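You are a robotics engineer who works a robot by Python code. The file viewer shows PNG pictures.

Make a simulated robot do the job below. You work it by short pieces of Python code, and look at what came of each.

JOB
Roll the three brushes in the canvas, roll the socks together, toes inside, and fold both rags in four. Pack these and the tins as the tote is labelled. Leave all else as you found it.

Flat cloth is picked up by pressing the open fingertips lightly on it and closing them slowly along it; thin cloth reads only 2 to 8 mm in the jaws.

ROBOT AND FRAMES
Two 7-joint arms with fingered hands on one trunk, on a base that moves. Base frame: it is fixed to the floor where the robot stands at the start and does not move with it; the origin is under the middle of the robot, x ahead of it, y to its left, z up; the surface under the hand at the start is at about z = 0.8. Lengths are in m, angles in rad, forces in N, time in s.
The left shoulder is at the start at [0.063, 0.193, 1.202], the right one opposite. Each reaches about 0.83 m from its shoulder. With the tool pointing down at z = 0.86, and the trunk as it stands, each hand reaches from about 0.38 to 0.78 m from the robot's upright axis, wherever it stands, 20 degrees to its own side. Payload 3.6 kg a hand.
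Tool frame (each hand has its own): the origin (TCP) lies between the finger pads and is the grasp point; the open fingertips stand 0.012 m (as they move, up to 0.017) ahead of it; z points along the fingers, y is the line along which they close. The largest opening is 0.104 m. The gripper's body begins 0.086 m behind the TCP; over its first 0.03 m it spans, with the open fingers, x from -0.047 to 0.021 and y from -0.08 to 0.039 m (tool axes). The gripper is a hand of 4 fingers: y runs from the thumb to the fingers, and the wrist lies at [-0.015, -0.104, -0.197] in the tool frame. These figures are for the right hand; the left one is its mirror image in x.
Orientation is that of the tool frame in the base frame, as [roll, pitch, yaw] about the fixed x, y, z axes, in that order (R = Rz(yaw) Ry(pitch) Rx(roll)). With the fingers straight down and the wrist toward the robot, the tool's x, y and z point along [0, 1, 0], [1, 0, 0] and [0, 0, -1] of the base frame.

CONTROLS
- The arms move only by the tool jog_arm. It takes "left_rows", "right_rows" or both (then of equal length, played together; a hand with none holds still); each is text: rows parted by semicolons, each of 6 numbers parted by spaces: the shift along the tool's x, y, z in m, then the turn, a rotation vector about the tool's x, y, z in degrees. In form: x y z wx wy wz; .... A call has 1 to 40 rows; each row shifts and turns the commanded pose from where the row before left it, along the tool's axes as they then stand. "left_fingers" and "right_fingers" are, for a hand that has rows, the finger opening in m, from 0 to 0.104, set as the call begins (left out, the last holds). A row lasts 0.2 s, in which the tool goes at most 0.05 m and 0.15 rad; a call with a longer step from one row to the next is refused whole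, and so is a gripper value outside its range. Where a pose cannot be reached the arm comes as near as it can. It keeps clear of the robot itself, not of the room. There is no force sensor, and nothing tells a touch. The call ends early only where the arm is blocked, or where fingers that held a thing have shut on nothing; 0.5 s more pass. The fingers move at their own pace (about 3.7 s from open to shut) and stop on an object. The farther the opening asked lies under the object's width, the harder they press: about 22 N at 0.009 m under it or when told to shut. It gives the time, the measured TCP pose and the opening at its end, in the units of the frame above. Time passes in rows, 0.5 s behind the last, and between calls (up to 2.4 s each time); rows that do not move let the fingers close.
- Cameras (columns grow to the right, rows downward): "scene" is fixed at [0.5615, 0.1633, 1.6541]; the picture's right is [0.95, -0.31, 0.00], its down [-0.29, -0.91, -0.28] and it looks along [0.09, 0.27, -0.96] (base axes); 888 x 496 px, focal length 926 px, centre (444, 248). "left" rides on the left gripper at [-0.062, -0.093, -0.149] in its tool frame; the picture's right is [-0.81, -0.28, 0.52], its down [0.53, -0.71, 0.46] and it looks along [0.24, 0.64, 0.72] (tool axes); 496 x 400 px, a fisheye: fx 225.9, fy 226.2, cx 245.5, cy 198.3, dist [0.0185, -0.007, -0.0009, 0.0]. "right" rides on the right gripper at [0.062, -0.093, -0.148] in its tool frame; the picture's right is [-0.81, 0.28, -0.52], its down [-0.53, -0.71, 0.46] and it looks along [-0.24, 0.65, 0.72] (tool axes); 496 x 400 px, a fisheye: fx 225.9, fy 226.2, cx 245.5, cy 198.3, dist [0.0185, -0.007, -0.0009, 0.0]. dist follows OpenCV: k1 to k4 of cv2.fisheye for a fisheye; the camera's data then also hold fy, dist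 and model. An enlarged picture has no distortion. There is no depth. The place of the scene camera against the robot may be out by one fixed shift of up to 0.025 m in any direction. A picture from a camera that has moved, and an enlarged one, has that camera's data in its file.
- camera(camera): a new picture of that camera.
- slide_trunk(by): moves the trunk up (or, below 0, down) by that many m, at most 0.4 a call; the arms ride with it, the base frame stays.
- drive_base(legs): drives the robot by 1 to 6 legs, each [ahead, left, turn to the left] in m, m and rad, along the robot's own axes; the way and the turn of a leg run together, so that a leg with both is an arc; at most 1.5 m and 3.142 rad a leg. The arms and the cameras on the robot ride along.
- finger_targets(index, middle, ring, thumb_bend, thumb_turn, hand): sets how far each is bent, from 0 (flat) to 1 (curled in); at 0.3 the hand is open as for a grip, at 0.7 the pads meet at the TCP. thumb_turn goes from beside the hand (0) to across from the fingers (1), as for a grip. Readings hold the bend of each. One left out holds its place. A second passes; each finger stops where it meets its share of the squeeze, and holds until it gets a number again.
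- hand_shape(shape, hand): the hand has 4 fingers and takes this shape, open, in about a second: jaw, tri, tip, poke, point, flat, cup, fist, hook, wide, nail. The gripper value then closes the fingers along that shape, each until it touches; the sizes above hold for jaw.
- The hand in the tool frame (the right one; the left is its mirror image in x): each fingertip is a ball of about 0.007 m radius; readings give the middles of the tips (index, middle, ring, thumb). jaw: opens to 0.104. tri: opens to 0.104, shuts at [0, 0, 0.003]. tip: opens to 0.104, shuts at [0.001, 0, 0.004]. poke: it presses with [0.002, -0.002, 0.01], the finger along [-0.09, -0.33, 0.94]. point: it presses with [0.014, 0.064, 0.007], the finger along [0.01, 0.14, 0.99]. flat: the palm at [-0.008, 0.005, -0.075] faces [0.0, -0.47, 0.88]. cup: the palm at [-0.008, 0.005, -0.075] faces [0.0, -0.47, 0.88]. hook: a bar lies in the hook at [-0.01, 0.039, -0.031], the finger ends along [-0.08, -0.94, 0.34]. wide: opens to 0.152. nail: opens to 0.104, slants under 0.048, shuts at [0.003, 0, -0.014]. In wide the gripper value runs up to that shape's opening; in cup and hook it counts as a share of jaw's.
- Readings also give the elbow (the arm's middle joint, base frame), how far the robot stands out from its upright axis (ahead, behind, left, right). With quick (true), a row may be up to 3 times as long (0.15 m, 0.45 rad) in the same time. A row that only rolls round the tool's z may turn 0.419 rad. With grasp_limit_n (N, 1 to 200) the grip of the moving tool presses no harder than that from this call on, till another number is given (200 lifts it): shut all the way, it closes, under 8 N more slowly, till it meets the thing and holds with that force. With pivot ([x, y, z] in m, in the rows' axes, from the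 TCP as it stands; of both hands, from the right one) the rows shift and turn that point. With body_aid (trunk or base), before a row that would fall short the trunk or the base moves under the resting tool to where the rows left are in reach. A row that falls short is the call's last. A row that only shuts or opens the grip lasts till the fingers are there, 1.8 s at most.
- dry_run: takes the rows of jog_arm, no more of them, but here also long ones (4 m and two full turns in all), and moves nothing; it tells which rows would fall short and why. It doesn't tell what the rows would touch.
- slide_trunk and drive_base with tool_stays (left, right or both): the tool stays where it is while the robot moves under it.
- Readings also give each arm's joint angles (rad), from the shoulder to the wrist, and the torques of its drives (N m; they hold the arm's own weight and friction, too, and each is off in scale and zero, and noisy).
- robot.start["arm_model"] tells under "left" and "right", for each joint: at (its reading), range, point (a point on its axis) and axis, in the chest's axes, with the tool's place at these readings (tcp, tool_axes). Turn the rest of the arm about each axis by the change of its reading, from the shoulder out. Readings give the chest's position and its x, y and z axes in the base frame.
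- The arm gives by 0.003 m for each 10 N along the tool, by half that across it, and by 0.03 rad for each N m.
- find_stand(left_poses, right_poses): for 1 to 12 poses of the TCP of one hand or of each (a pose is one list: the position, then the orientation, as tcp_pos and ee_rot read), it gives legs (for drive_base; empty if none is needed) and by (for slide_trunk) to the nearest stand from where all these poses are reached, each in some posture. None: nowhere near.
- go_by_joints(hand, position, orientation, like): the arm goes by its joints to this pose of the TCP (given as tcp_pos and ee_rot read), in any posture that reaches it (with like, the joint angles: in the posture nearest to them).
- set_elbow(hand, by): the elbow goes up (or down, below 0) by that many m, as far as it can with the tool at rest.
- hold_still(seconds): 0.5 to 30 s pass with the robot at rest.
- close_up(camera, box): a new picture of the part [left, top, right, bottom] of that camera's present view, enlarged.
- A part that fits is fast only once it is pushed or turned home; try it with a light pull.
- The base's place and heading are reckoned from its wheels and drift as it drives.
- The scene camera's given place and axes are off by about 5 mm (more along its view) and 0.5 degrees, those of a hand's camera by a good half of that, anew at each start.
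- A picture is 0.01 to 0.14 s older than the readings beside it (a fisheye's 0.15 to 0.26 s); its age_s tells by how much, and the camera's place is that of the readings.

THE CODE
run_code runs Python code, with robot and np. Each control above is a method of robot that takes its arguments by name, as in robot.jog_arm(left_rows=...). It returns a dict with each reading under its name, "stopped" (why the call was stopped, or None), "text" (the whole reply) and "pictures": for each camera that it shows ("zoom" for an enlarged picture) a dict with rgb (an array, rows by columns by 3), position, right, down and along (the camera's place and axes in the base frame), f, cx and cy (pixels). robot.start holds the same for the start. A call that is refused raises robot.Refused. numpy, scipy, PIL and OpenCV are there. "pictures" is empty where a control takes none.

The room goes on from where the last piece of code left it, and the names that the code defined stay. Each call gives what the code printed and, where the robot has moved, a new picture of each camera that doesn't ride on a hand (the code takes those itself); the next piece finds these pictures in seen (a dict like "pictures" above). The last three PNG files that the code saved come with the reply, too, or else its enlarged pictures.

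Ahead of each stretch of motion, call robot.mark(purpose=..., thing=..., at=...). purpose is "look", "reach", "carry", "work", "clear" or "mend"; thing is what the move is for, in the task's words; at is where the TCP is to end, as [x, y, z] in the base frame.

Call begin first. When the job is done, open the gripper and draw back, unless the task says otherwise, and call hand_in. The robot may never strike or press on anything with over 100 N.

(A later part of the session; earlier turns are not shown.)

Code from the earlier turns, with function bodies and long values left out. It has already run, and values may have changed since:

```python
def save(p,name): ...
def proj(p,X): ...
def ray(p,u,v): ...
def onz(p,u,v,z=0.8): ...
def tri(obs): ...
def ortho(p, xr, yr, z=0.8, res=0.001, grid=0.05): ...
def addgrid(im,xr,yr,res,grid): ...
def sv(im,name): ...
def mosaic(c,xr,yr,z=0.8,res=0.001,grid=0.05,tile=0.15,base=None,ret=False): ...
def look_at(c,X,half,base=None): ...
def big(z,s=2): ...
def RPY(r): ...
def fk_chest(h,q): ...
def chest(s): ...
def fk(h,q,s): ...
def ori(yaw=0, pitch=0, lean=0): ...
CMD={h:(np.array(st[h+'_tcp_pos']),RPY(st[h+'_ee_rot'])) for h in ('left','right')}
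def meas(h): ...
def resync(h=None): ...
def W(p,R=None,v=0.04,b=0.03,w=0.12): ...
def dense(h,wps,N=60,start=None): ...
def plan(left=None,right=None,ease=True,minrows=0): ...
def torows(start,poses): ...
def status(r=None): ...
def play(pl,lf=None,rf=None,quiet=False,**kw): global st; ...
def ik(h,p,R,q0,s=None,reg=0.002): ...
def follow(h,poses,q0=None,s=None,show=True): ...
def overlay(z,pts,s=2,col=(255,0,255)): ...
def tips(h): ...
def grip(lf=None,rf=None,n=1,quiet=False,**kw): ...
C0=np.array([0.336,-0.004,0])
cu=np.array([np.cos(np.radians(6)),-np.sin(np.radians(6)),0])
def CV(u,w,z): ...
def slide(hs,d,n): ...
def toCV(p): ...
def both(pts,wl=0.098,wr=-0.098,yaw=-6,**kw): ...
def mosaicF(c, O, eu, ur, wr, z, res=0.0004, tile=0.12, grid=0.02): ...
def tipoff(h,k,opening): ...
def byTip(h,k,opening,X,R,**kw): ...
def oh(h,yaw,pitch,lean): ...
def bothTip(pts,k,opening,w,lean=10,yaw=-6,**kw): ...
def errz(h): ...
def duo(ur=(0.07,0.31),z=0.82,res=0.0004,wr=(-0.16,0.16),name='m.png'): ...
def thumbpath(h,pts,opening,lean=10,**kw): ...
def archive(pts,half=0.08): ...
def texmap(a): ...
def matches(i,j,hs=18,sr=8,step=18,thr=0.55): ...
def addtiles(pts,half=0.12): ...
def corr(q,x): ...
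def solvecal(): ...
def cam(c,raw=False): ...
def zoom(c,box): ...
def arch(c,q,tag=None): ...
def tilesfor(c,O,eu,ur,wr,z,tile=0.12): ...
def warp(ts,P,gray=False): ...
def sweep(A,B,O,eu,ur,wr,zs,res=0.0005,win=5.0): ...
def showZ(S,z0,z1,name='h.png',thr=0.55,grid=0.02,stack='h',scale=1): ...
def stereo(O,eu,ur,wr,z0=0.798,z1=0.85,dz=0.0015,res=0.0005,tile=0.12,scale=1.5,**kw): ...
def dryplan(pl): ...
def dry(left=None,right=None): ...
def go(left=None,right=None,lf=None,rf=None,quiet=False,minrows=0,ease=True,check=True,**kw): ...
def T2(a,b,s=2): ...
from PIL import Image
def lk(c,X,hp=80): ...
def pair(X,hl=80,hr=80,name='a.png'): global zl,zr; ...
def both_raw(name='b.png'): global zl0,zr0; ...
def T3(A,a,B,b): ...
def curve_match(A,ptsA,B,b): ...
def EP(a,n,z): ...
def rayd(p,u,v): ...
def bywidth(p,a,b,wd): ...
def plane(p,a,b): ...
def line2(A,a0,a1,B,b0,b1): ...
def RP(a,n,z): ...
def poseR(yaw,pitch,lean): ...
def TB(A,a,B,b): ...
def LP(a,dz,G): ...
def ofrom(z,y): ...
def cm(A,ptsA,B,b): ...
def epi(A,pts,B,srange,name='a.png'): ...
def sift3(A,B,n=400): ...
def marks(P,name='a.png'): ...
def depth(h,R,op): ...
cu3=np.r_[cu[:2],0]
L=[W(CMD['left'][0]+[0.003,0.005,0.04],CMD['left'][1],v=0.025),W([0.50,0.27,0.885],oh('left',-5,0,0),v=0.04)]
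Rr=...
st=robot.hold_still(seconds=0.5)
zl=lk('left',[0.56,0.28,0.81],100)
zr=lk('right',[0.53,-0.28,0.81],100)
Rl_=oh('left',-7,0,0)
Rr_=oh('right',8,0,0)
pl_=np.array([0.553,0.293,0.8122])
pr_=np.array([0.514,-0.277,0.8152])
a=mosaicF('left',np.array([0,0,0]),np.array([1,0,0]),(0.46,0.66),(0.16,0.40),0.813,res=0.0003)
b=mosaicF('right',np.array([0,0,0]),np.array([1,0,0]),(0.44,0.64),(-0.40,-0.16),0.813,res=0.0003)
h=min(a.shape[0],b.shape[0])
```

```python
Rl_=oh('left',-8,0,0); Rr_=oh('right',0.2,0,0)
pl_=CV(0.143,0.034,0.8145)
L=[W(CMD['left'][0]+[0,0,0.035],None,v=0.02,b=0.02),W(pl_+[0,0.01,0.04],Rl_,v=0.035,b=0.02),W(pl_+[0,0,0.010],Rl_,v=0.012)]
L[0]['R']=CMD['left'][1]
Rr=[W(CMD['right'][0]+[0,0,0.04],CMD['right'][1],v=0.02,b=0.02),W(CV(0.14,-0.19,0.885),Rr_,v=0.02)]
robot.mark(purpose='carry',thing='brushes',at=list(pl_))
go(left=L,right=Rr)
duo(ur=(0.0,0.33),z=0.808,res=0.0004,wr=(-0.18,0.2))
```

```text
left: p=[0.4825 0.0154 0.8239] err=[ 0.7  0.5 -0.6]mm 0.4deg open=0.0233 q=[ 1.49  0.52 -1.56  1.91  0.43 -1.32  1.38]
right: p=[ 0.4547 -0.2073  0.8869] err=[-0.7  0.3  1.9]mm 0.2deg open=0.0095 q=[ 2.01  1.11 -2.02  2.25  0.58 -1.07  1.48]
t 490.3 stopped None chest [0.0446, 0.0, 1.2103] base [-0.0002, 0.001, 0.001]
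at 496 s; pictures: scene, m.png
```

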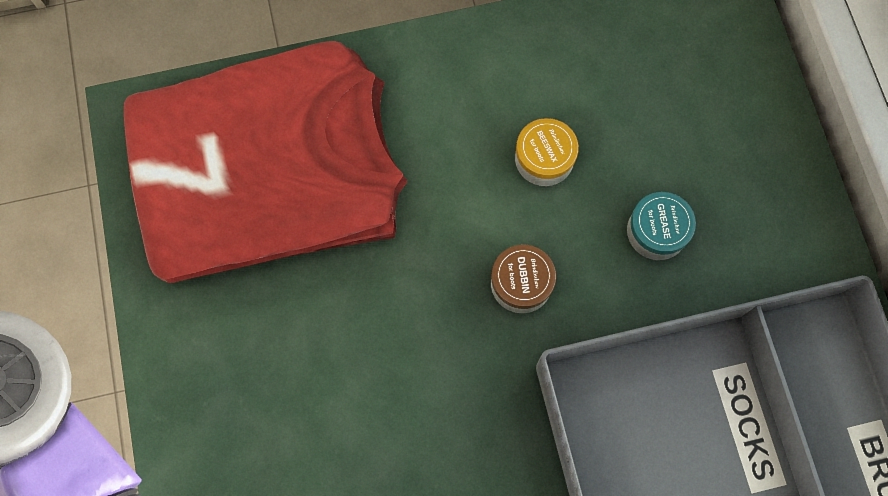

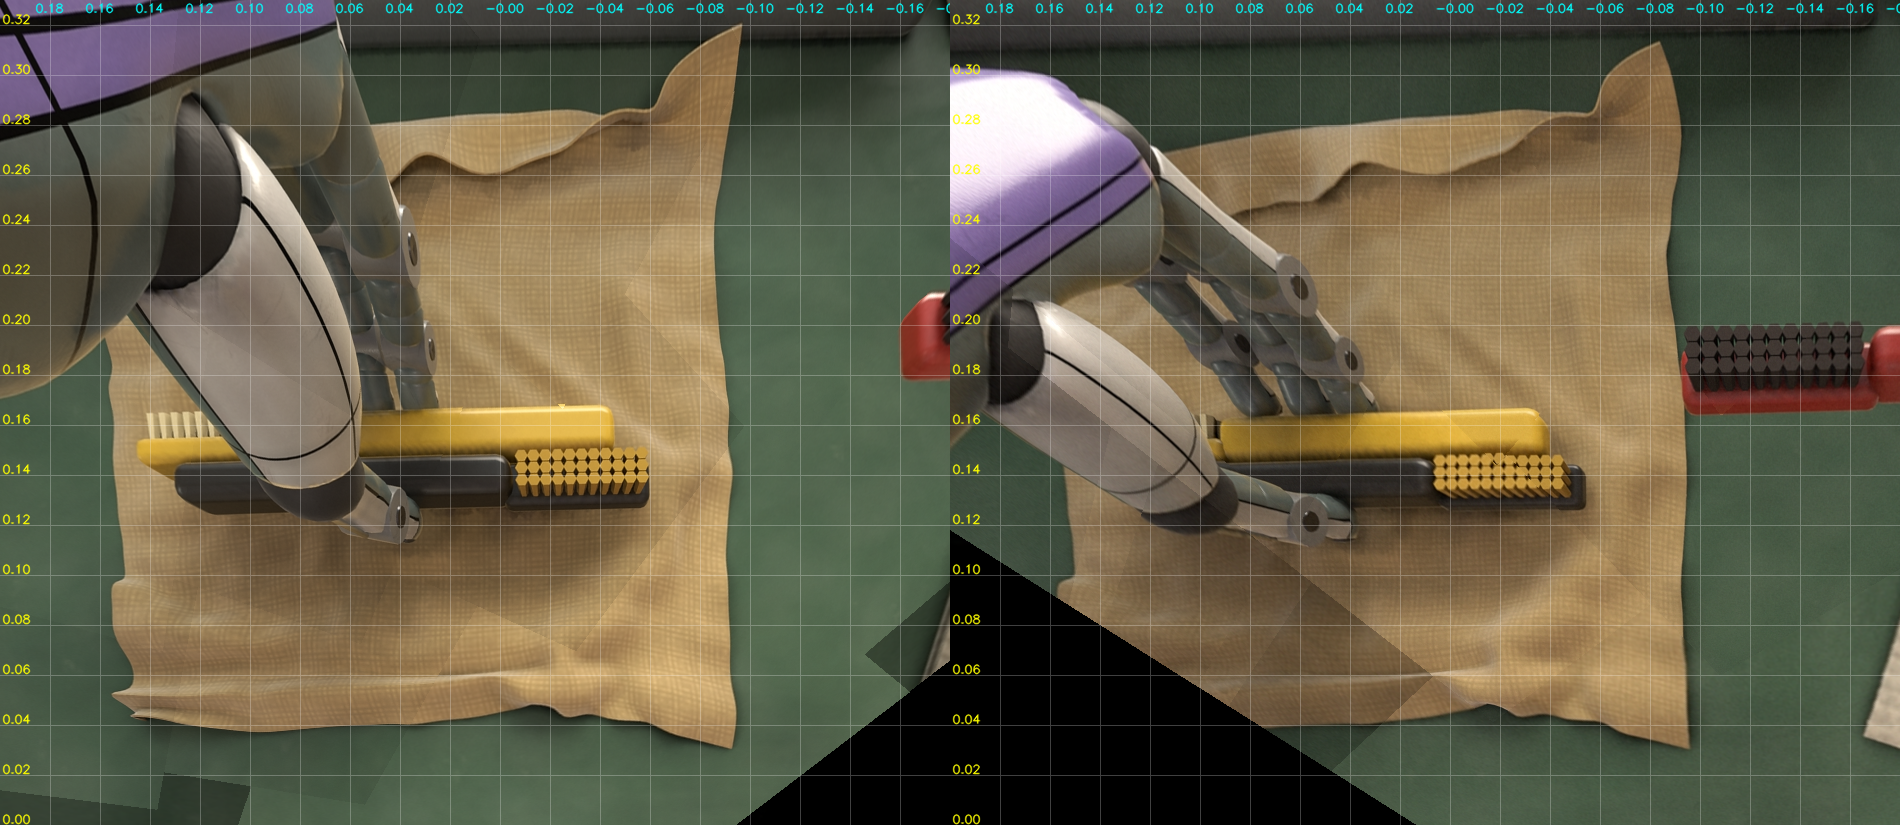

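```python
pl_=CV(0.143,0.028,0.8148)
go(left=[W(pl_,Rl_,v=0.005)])
robot.mark(purpose='clear',thing='brushes',at=list(CV(0.10,0.19,0.89)))
try: grip(lf=0.042,n=1)
except RuntimeError as e: print(e)
go(left=[W(pl_+[0,0,0.04],Rl_,v=0.02,b=0.02),W(CV(0.10,0.20,0.89),oh('left',-6,0,10),v=0.04)])
pr_=CV(0.147,0.031,0.831)
robot.mark(purpose='carry',thing='red brush',at=list(pr_))
go(right=[W(pr_+[0,-0.01,0.035],Rr_,v=0.035,b=0.02),W(pr_+[0,0,0.010],Rr_,v=0.012)])
duo(ur=(0.06,0.22),z=0.82,res=0.0003,wr=(-0.11,0.17))
```

```text
left: p=[0.4829 0.0095 0.8146] err=[ 1.8  0.6 -0.2]mm 0.3deg open=0.0239 q=[ 1.47  0.5  -1.57  1.88  0.41 -1.31  1.39]
right: p=[ 0.455  -0.2075  0.8868] err=[-0.4  0.1  1.8]mm 0.3deg open=0.009 q=[ 2.01  1.11 -2.02  2.25  0.59 -1.06  1.48]
t 499.3 stopped None chest [0.0446, 0.0, 1.2103] base [-0.0002, 0.001, 0.001]
left: p=[0.4826 0.0097 0.815 ] err=[1.5 0.8 0.2]mm 0.3deg open=0.0424 q=[ 1.47  0.5  -1.57  1.88  0.41 -1.32  1.39]
right: p=[ 0.4549 -0.2076  0.8868] err=[-0.5 -0.   1.8]mm 0.3deg open=0.009 q=[ 2.01  1.11 -2.02  2.25  0.59 -1.06  1.48]
t 500.4 stopped None chest [0.0446, 0.0, 1.2103] base [-0.0002, 0.001, 0.001]
left: p=[0.4569 0.1854 0.8908] err=[0.5 0.9 0.8]mm 0.5deg open=0.0426 q=[ 1.5   1.2  -1.44  2.21  0.7  -0.94  1.19]
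right: p=[ 0.4549 -0.2077  0.8869] err=[-0.5 -0.1  1.9]mm 0.3deg open=0.0082 q=[ 2.01  1.11 -2.02  2.25  0.58 -1.06  1.48]
t 502.4 stopped None chest [0.0443, 0.0, 1.2108] base [-0.0002, 0.001, 0.001]
left: p=[0.4571 0.1849 0.8909] err=[0.7 0.4 0.9]mm 0.2deg open=0.0426 q=[ 1.5   1.2  -1.44  2.21  0.7  -0.93  1.19]
right: p=[0.4851 0.011  0.8423] err=[-0.3 -0.5  1.3]mm 0.2deg open=0.0076 q=[ 1.84  0.35 -1.92  1.87  0.62 -1.32  1.79]
t 504.9 stopped None chest [0.0444, -0.0001, 1.2106] base [-0.0002, 0.001, 0.001]
at 505 s; pictures: scene, m.png
```

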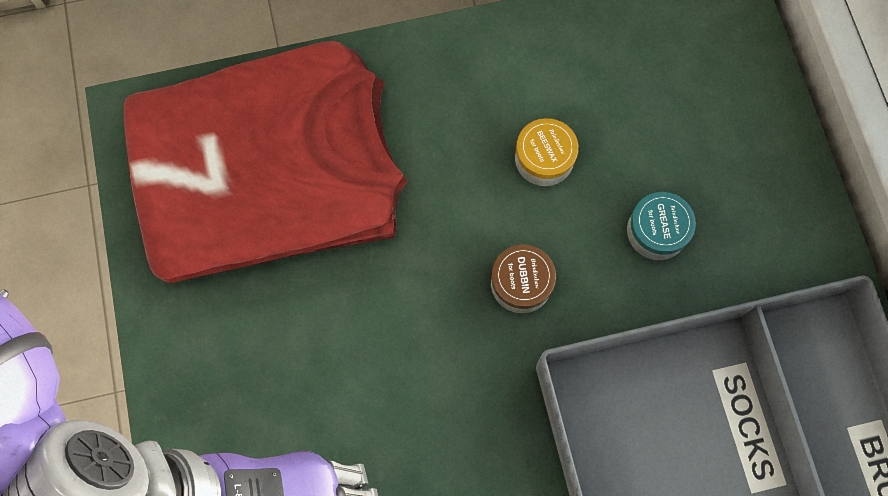

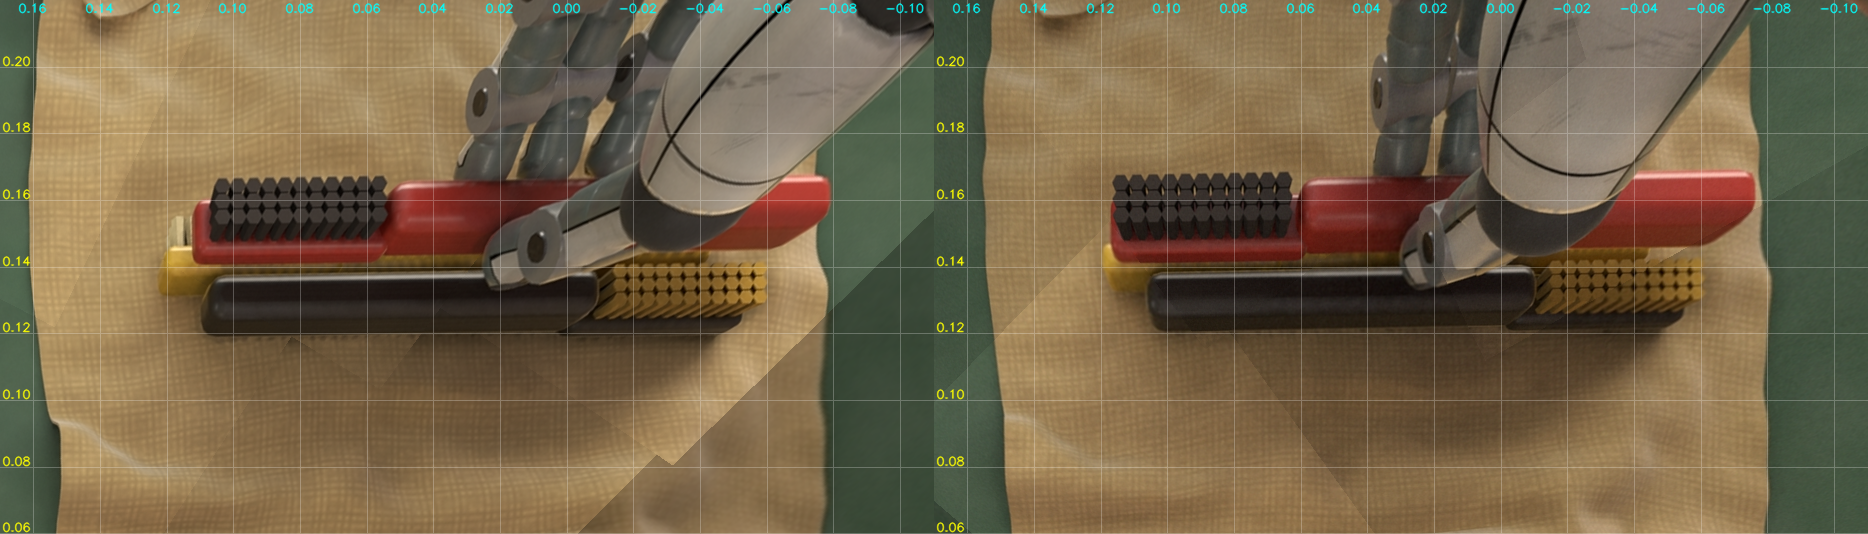

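```python
pr_=CV(0.1492,0.033,0.8305)
go(right=[W(pr_,Rr_,v=0.004)])
robot.mark(purpose='clear',thing='red brush',at=list(CV(0.08,-0.08,0.875)))
try: grip(rf=0.03,n=1)
except RuntimeError as e: print(e)
go(right=[W(pr_+[0,0,0.035],Rr_,v=0.015,b=0.02),W(CV(0.06,-0.06,0.875),oh('right',-4,0,10),v=0.03)],left=[W(CV(0.06,0.125,0.875),oh('left',-4,0,10),v=0.02)],rf=0.042,lf=0.042)
duo(ur=(0.0,0.33),z=0.805,res=0.0004,wr=(-0.15,0.2))
pair(CV(0.10,0.03,0.81),100,100)
```

```text
left: p=[0.457  0.185  0.8907] err=[0.6 0.5 0.7]mm 0.2deg open=0.0426 q=[ 1.5   1.2  -1.44  2.21  0.7  -0.93  1.19]
right: p=[0.4887 0.0132 0.8337] err=[ 0.9 -0.   3.2]mm 0.3deg open=0.0076 q=[ 1.82  0.34 -1.92  1.84  0.6  -1.3   1.79]
t 506.1 stopped None chest [0.0444, 0.0, 1.2107] base [-0.0002, 0.001, 0.001]
left: p=[0.4571 0.185  0.8908] err=[0.7 0.5 0.8]mm 0.2deg open=0.0426 q=[ 1.5   1.2  -1.44  2.21  0.7  -0.93  1.19]
right: p=[0.4877 0.013  0.8316] err=[-0.1 -0.2  1.1]mm 0.3deg open=0.0275 q=[ 1.82  0.34 -1.93  1.84  0.6  -1.3   1.79]
t 507.6 stopped None chest [0.0445, 0.0, 1.2106] base [-0.0002, 0.001, 0.001]
left: p=[0.4096 0.1141 0.8748] err=[ 0.9  0.1 -0.2]mm 0.2deg open=0.0426 q=[ 1.42  1.02 -1.48  2.36  0.45 -1.19  1.48]
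right: p=[ 0.3885 -0.0694  0.8759] err=[-0.9  0.5  0.9]mm 0.1deg open=0.0384 q=[ 1.82  0.76 -1.97  2.41  0.4  -1.39  2.01]
t 509.7 stopped None chest [0.0441, 0.0001, 1.212] base [-0.0002, 0.001, 0.001]
right pic starts at col 992 (992, 992, 3) (992, 992, 3)
at 510 s; pictures: scene, m.png, a.png
```

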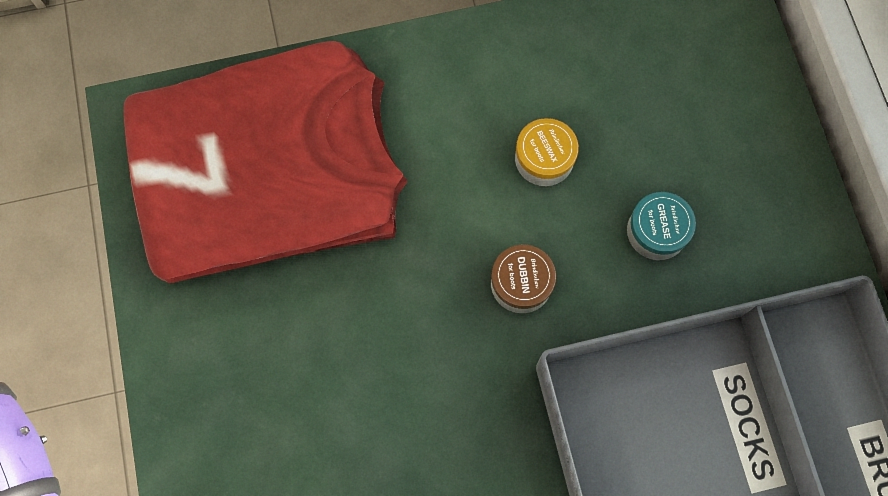

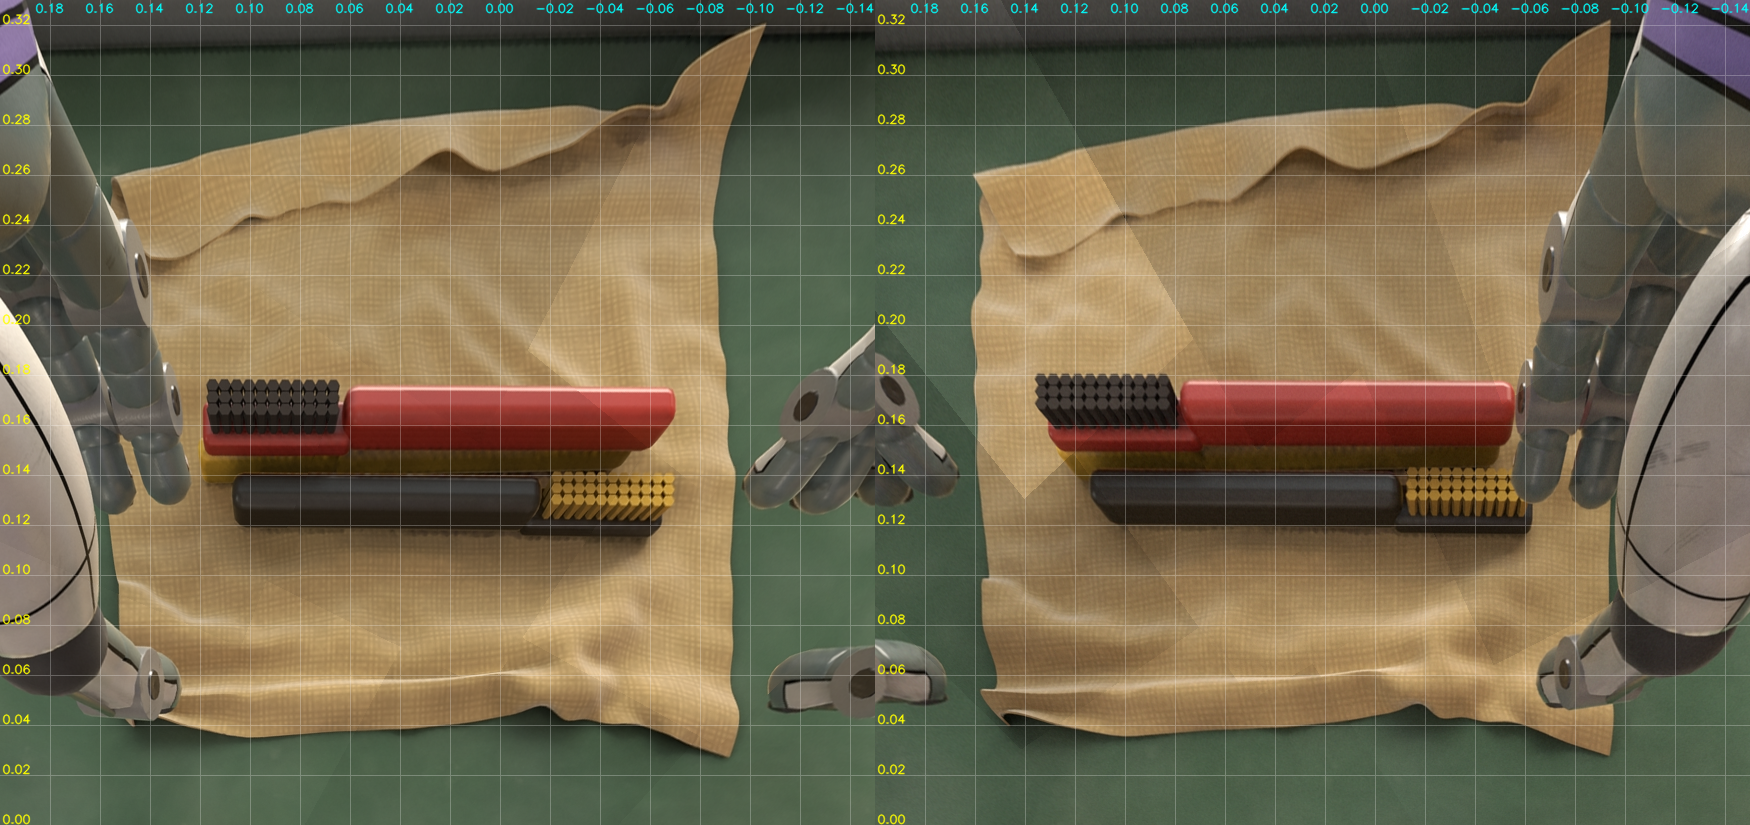

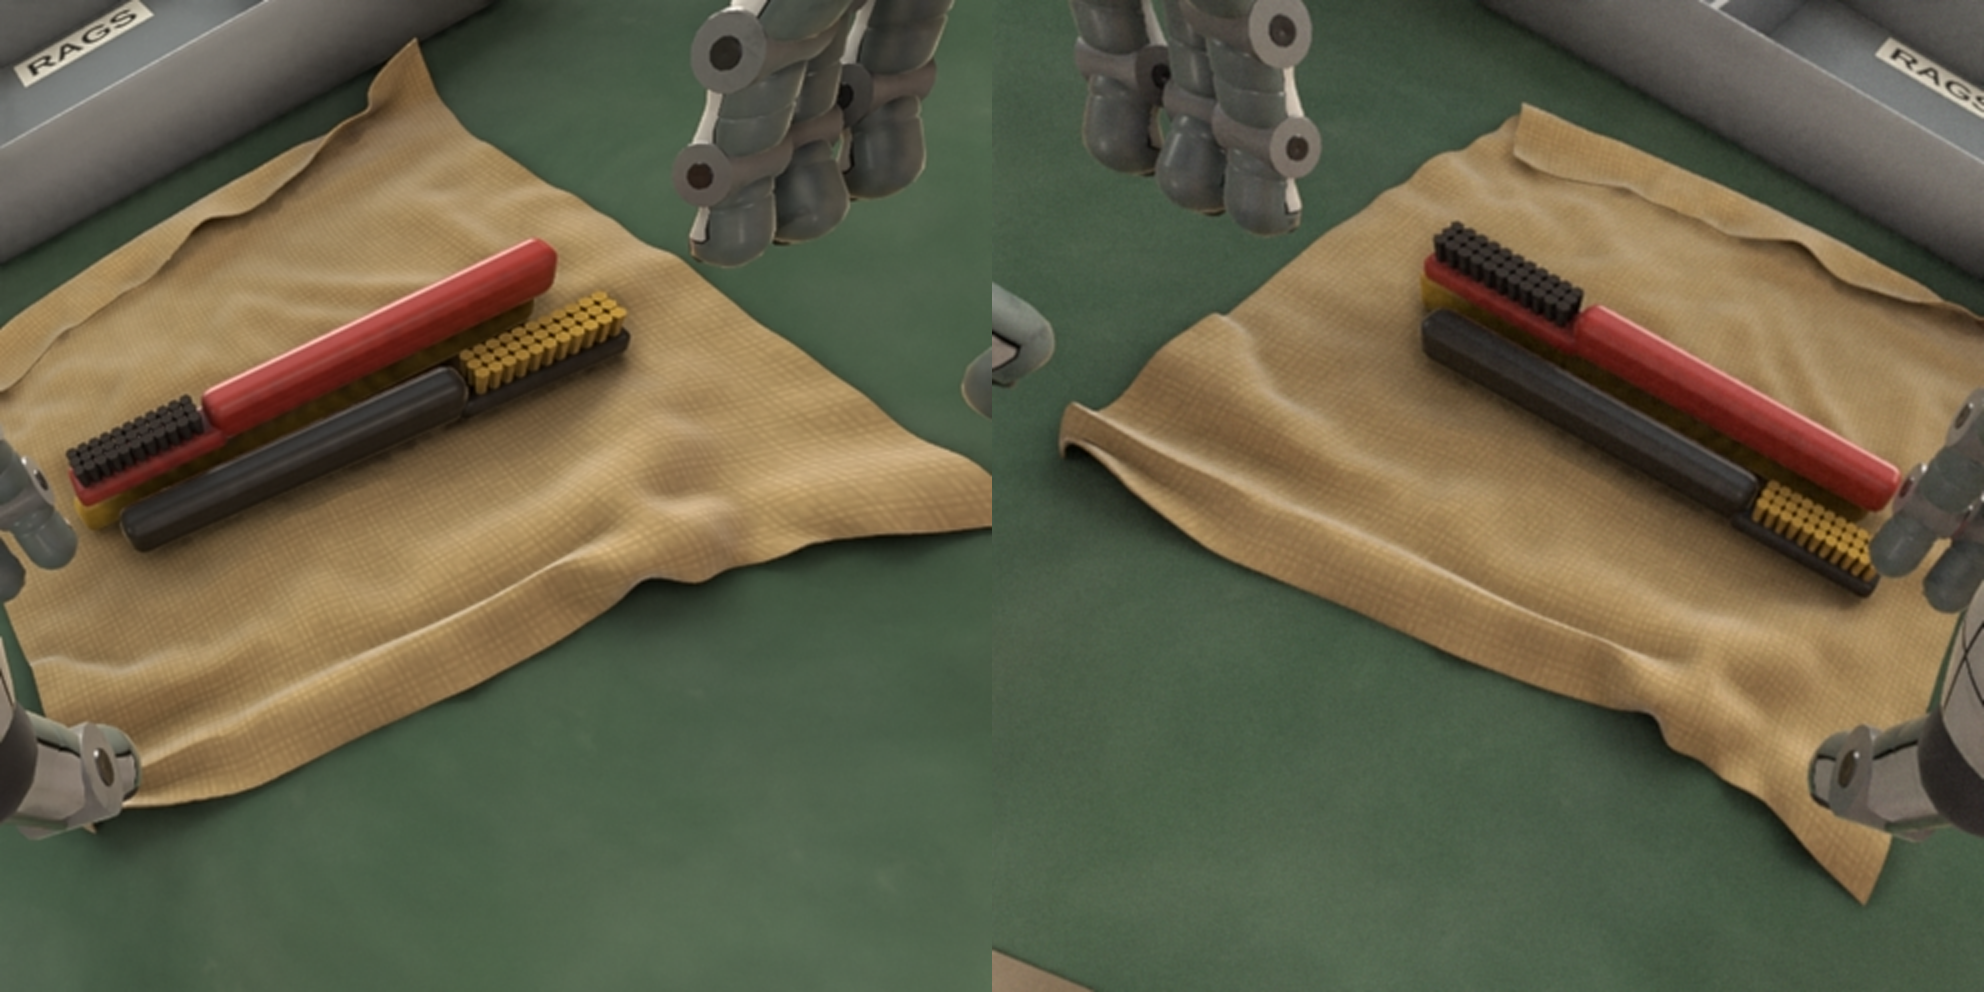

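```python
r=stereo(C0,cu,(0.02,0.11),(-0.11,0.17),0.799,0.825,0.001)
```

```text
at 510 s; pictures: h.png
```

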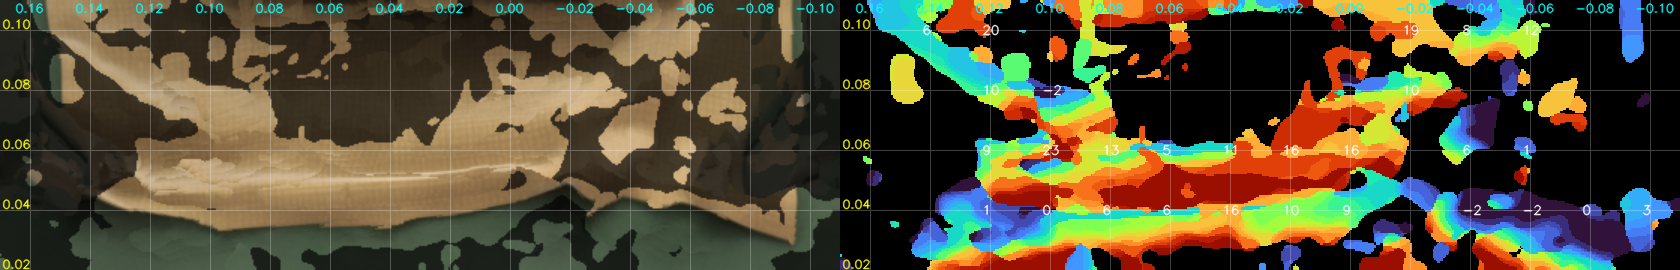

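```python
Rl_=oh('left',-14,3,6); Rr_=oh('right',6,3,6)
print(depth('left',Rl_,0.028),depth('right',Rr_,0.028))
pl_=CV(0.057,0.112,0.811); pr_=CV(0.065,-0.018,0.8105)
L=[W(pl_+[0,0,0.025],Rl_,v=0.02,b=0.01),W(pl_,Rl_,v=0.008)]; Rr=[W(pr_+[0,0,0.025],Rr_,v=0.02,b=0.01),W(pr_,Rr_,v=0.008)]
if dry(L,Rr):
    robot.mark(purpose='reach',thing='canvas near edge',at=list(pl_))
    go(left=L,right=Rr,lf=0.027,rf=0.029)
    print(np.round(tips('left'),4)[:,2],np.round(tips('right'),4)[:,2])
    robot.mark(purpose='work',thing='canvas near edge',at=list(pl_))
    grip(lf=0.012,rf=0.012,n=1,grasp_limit_n=6)
    pair(CV(0.06,0.045,0.81),110,110)
```

```text
{'index': 0.0022, 'middle': 0.004, 'ring': 0.0018, 'thumb': 0.0041} {'index': 0.0022, 'middle': 0.004, 'ring': 0.0018, 'thumb': 0.0041}
left: p=[0.4052 0.101  0.8133] err=[ 0.8 -0.4  2.3]mm 0.2deg open=0.0269 q=[ 1.31  0.96 -1.57  2.24  0.24 -1.05  1.37]
right: p=[ 0.3983 -0.0286  0.8134] err=[-0.5  0.1  2.9]mm 0.2deg open=0.0281 q=[ 1.72  0.58 -2.05  2.2   0.24 -1.31  1.94]
t 511.6 stopped None chest [0.0437, 0.0, 1.211] base [-0.0002, 0.001, 0.001]
[0.8111 0.8092 0.8117 0.8092] [0.8108 0.8101 0.8118 0.8095]
left: p=[0.4061 0.1007 0.8119] err=[ 1.7 -0.7  0.9]mm 0.2deg open=0.0128 q=[ 1.31  0.96 -1.57  2.24  0.23 -1.05  1.37]
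right: p=[ 0.3989 -0.0288  0.8119] err=[ 0.1 -0.1  1.4]mm 0.2deg open=0.0107 q=[ 1.72  0.58 -2.05  2.2   0.23 -1.31  1.94]
t 512.9 stopped None chest [0.0445, -0.0001, 1.2107] base [-0.0001, 0.001, 0.001]
right pic starts at col 992 (992, 992, 3) (992, 992, 3)
at 514 s; pictures: scene, a.png
```

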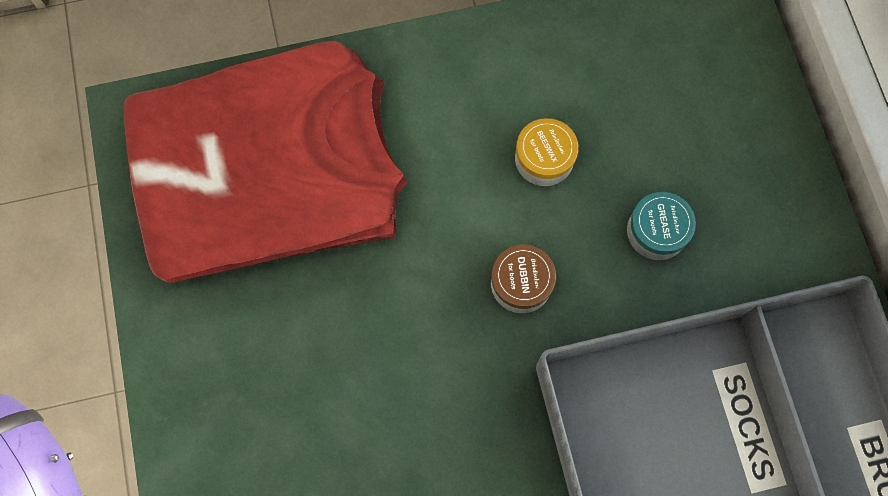

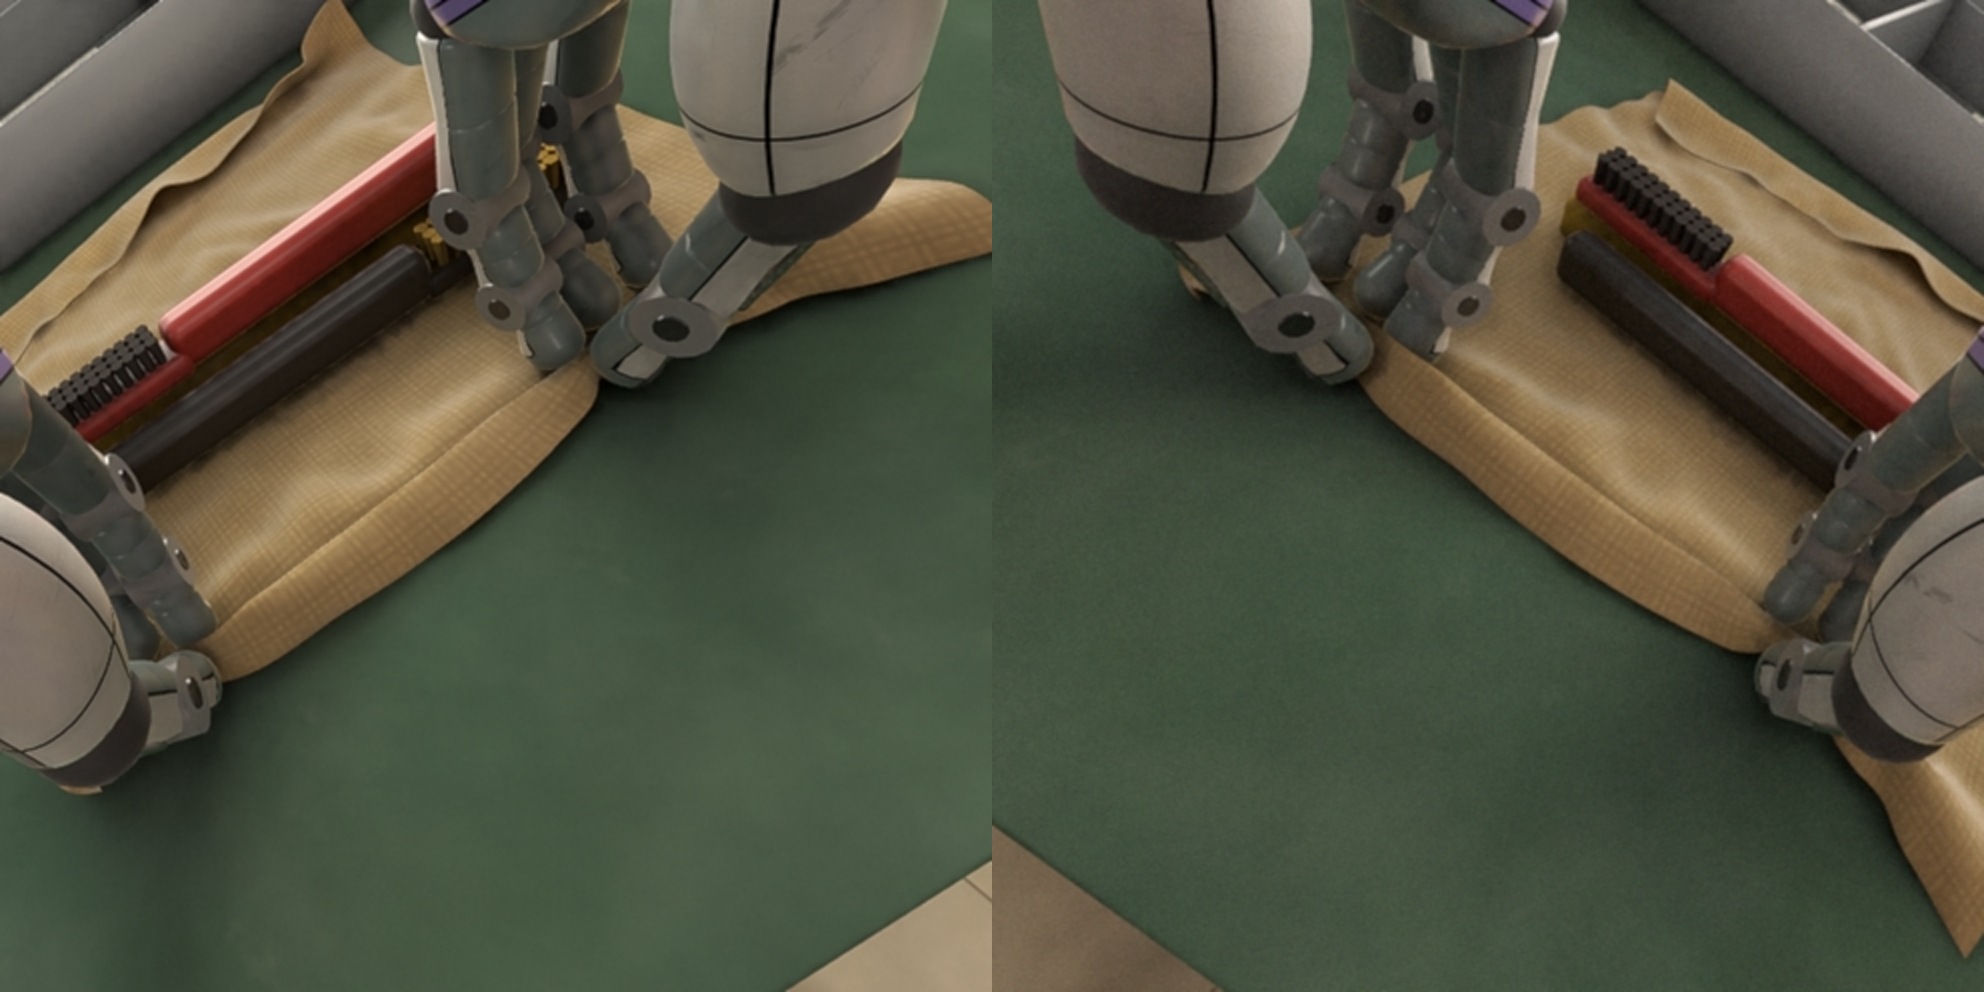

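```python
grip(lf=0.0,rf=0.0,n=1,grasp_limit_n=15)
robot.mark(purpose='work',thing='canvas flap',at=list(pl_+[0.005,0,0.022]))
try: go(left=[W(pl_+0.005*cu3+[0,0,0.022],Rl_,v=0.008)],right=[W(pr_+0.005*cu3+[0,0,0.022],Rr_,v=0.008)])
except RuntimeError as e: print(e)
pair(CV(0.07,0.045,0.82),110,110)
```

```text
left: p=[0.4057 0.1013 0.8118] err=[ 1.3 -0.1  0.8]mm 0.3deg open=0.0036 q=[ 1.31  0.96 -1.57  2.24  0.23 -1.05  1.37]
right: p=[ 0.3982 -0.029   0.8114] err=[-0.6 -0.3  0.9]mm 0.1deg open=0.0048 q=[ 1.72  0.58 -2.05  2.2   0.23 -1.31  1.94]
t 514.4 stopped None chest [0.0443, -0.0001, 1.2108] base [-0.0002, 0.001, 0.001]
left: p=[0.4102 0.1012 0.833 ] err=[ 0.8  0.3 -0. ]mm 0.2deg open=0.0 q=[ 1.35  0.97 -1.54  2.27  0.3  -1.08  1.35]
right: p=[ 0.4032 -0.0295  0.8333] err=[-0.5 -0.3  0.8]mm 0.1deg open=0.0019 q=[ 1.77  0.59 -2.03  2.24  0.29 -1.32  1.92]
t 515.9 stopped None chest [0.0442, -0.0001, 1.2112] base [-0.0002, 0.001, 0.001]
right pic starts at col 992 (992, 992, 3) (992, 992, 3)
at 517 s; pictures: scene, a.png
```

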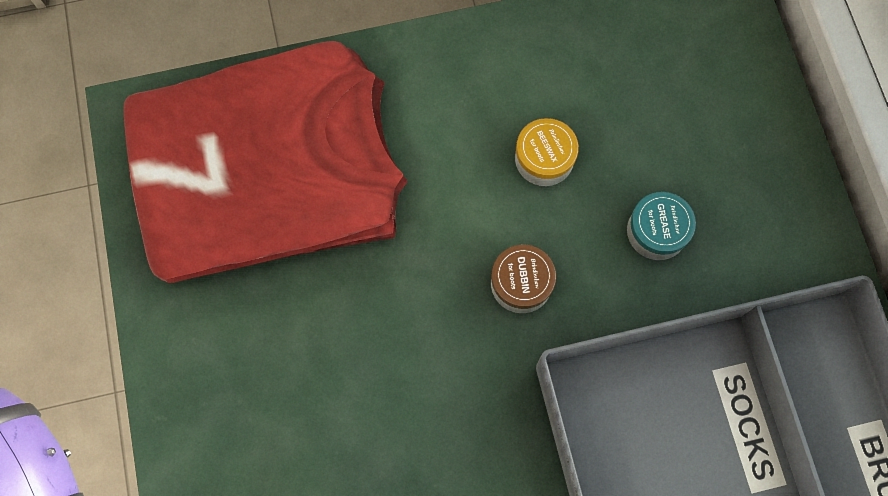

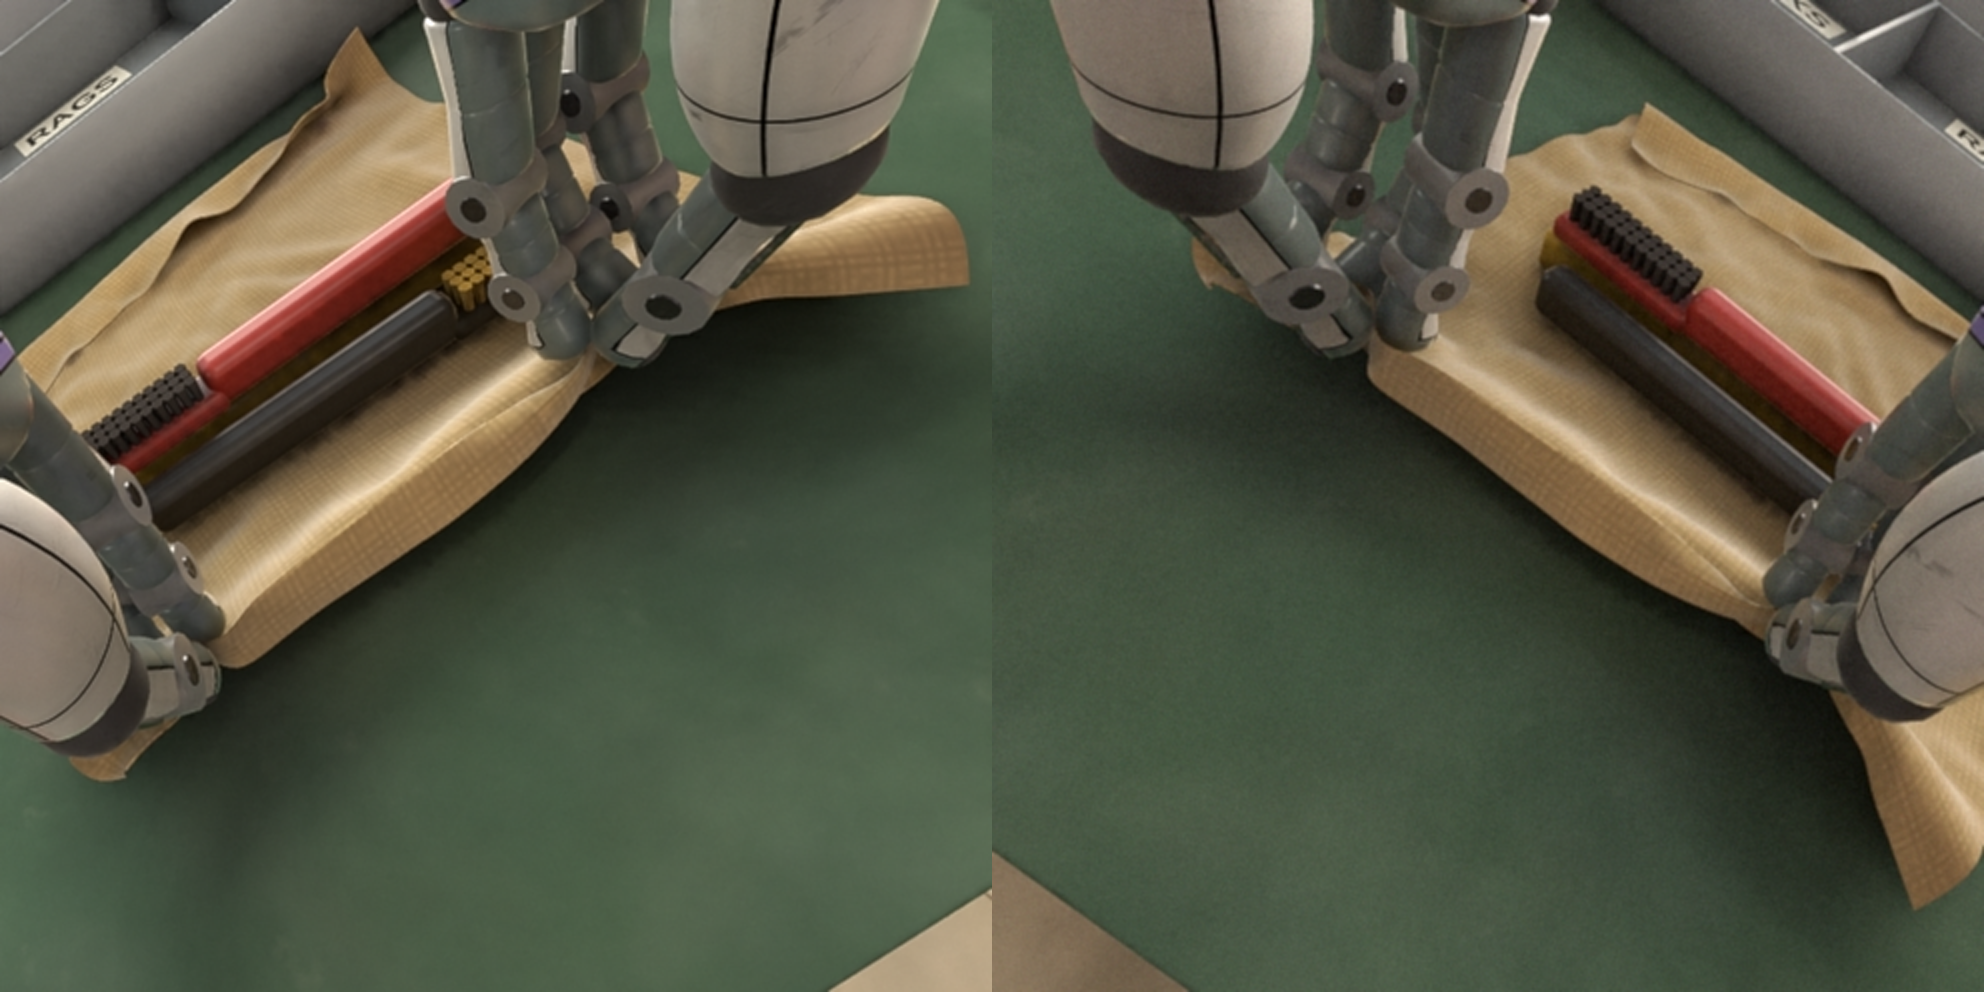

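```python
def PP(h,u,w,z,pitch,yaw=None,lean=6,**kw):
    R=oh(h,(-14 if h=='left' else 6) if yaw is None else yaw,pitch,lean); return W(CV(u,w,z)-R[:,2]*0.004,R,**kw)
L=[PP('left',0.085,0.112,0.845,-8,v=0.01,b=0.01),PP('left',0.115,0.112,0.856,-18,v=0.01,b=0.01),PP('left',0.141,0.112,0.850,-25,v=0.01)]
Rr=[PP('right',0.09,-0.018,0.841,-8,v=0.01,b=0.01),PP('right',0.117,-0.018,0.851,-18,v=0.01,b=0.01),PP('right',0.137,-0.018,0.847,-25,v=0.01)]
if dry(L,Rr):
    robot.mark(purpose='work',thing='canvas flap',at=list(L[-1]['p']))
    try: go(left=L,right=Rr)
    except RuntimeError as e: print(e)
    pair(CV(0.125,0.045,0.82),110,110)
```

```text
left: p=[0.4906 0.0929 0.854 ] err=[0.9 0.3 0.4]mm 0.5deg open=0.0 q=[ 1.68  0.65 -1.52  1.67  1.19 -1.24  0.86]
right: p=[ 0.4717 -0.0359  0.851 ] err=[-0.4  0.6  0.4]mm 0.3deg open=0.0019 q=[ 1.95  0.5  -1.91  1.71  1.28 -1.05  1.27]
t 521.8 stopped None chest [0.0444, 0.0001, 1.2106] base [-0.0002, 0.001, 0.001]
right pic starts at col 992 (992, 992, 3) (992, 992, 3)
at 522 s; pictures: scene, a.png
```

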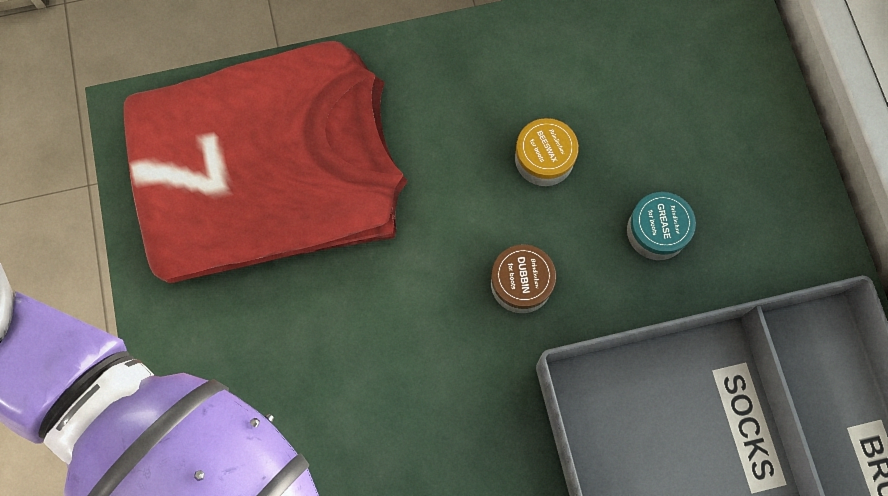

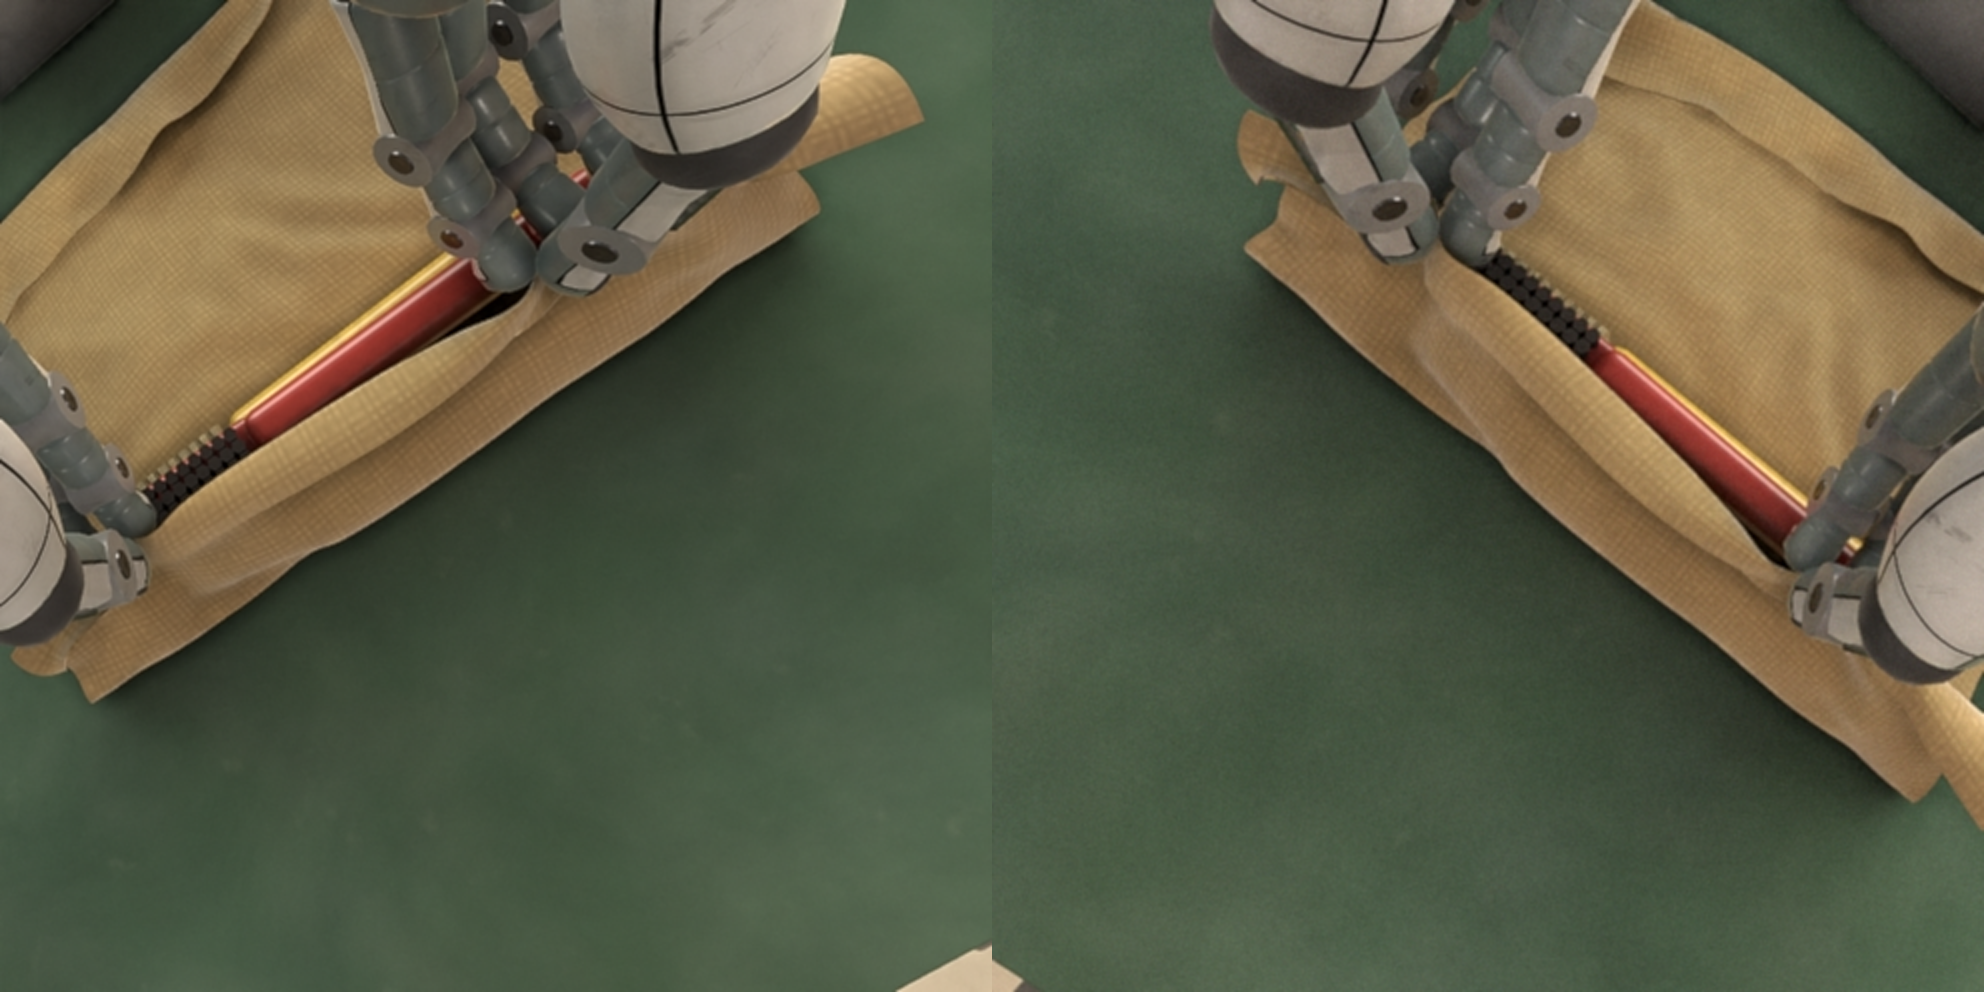

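```python
duo(ur=(0.07,0.21),z=0.812,res=0.0003,wr=(-0.11,0.17))
```

```text
at 522 s; pictures: m.png
```

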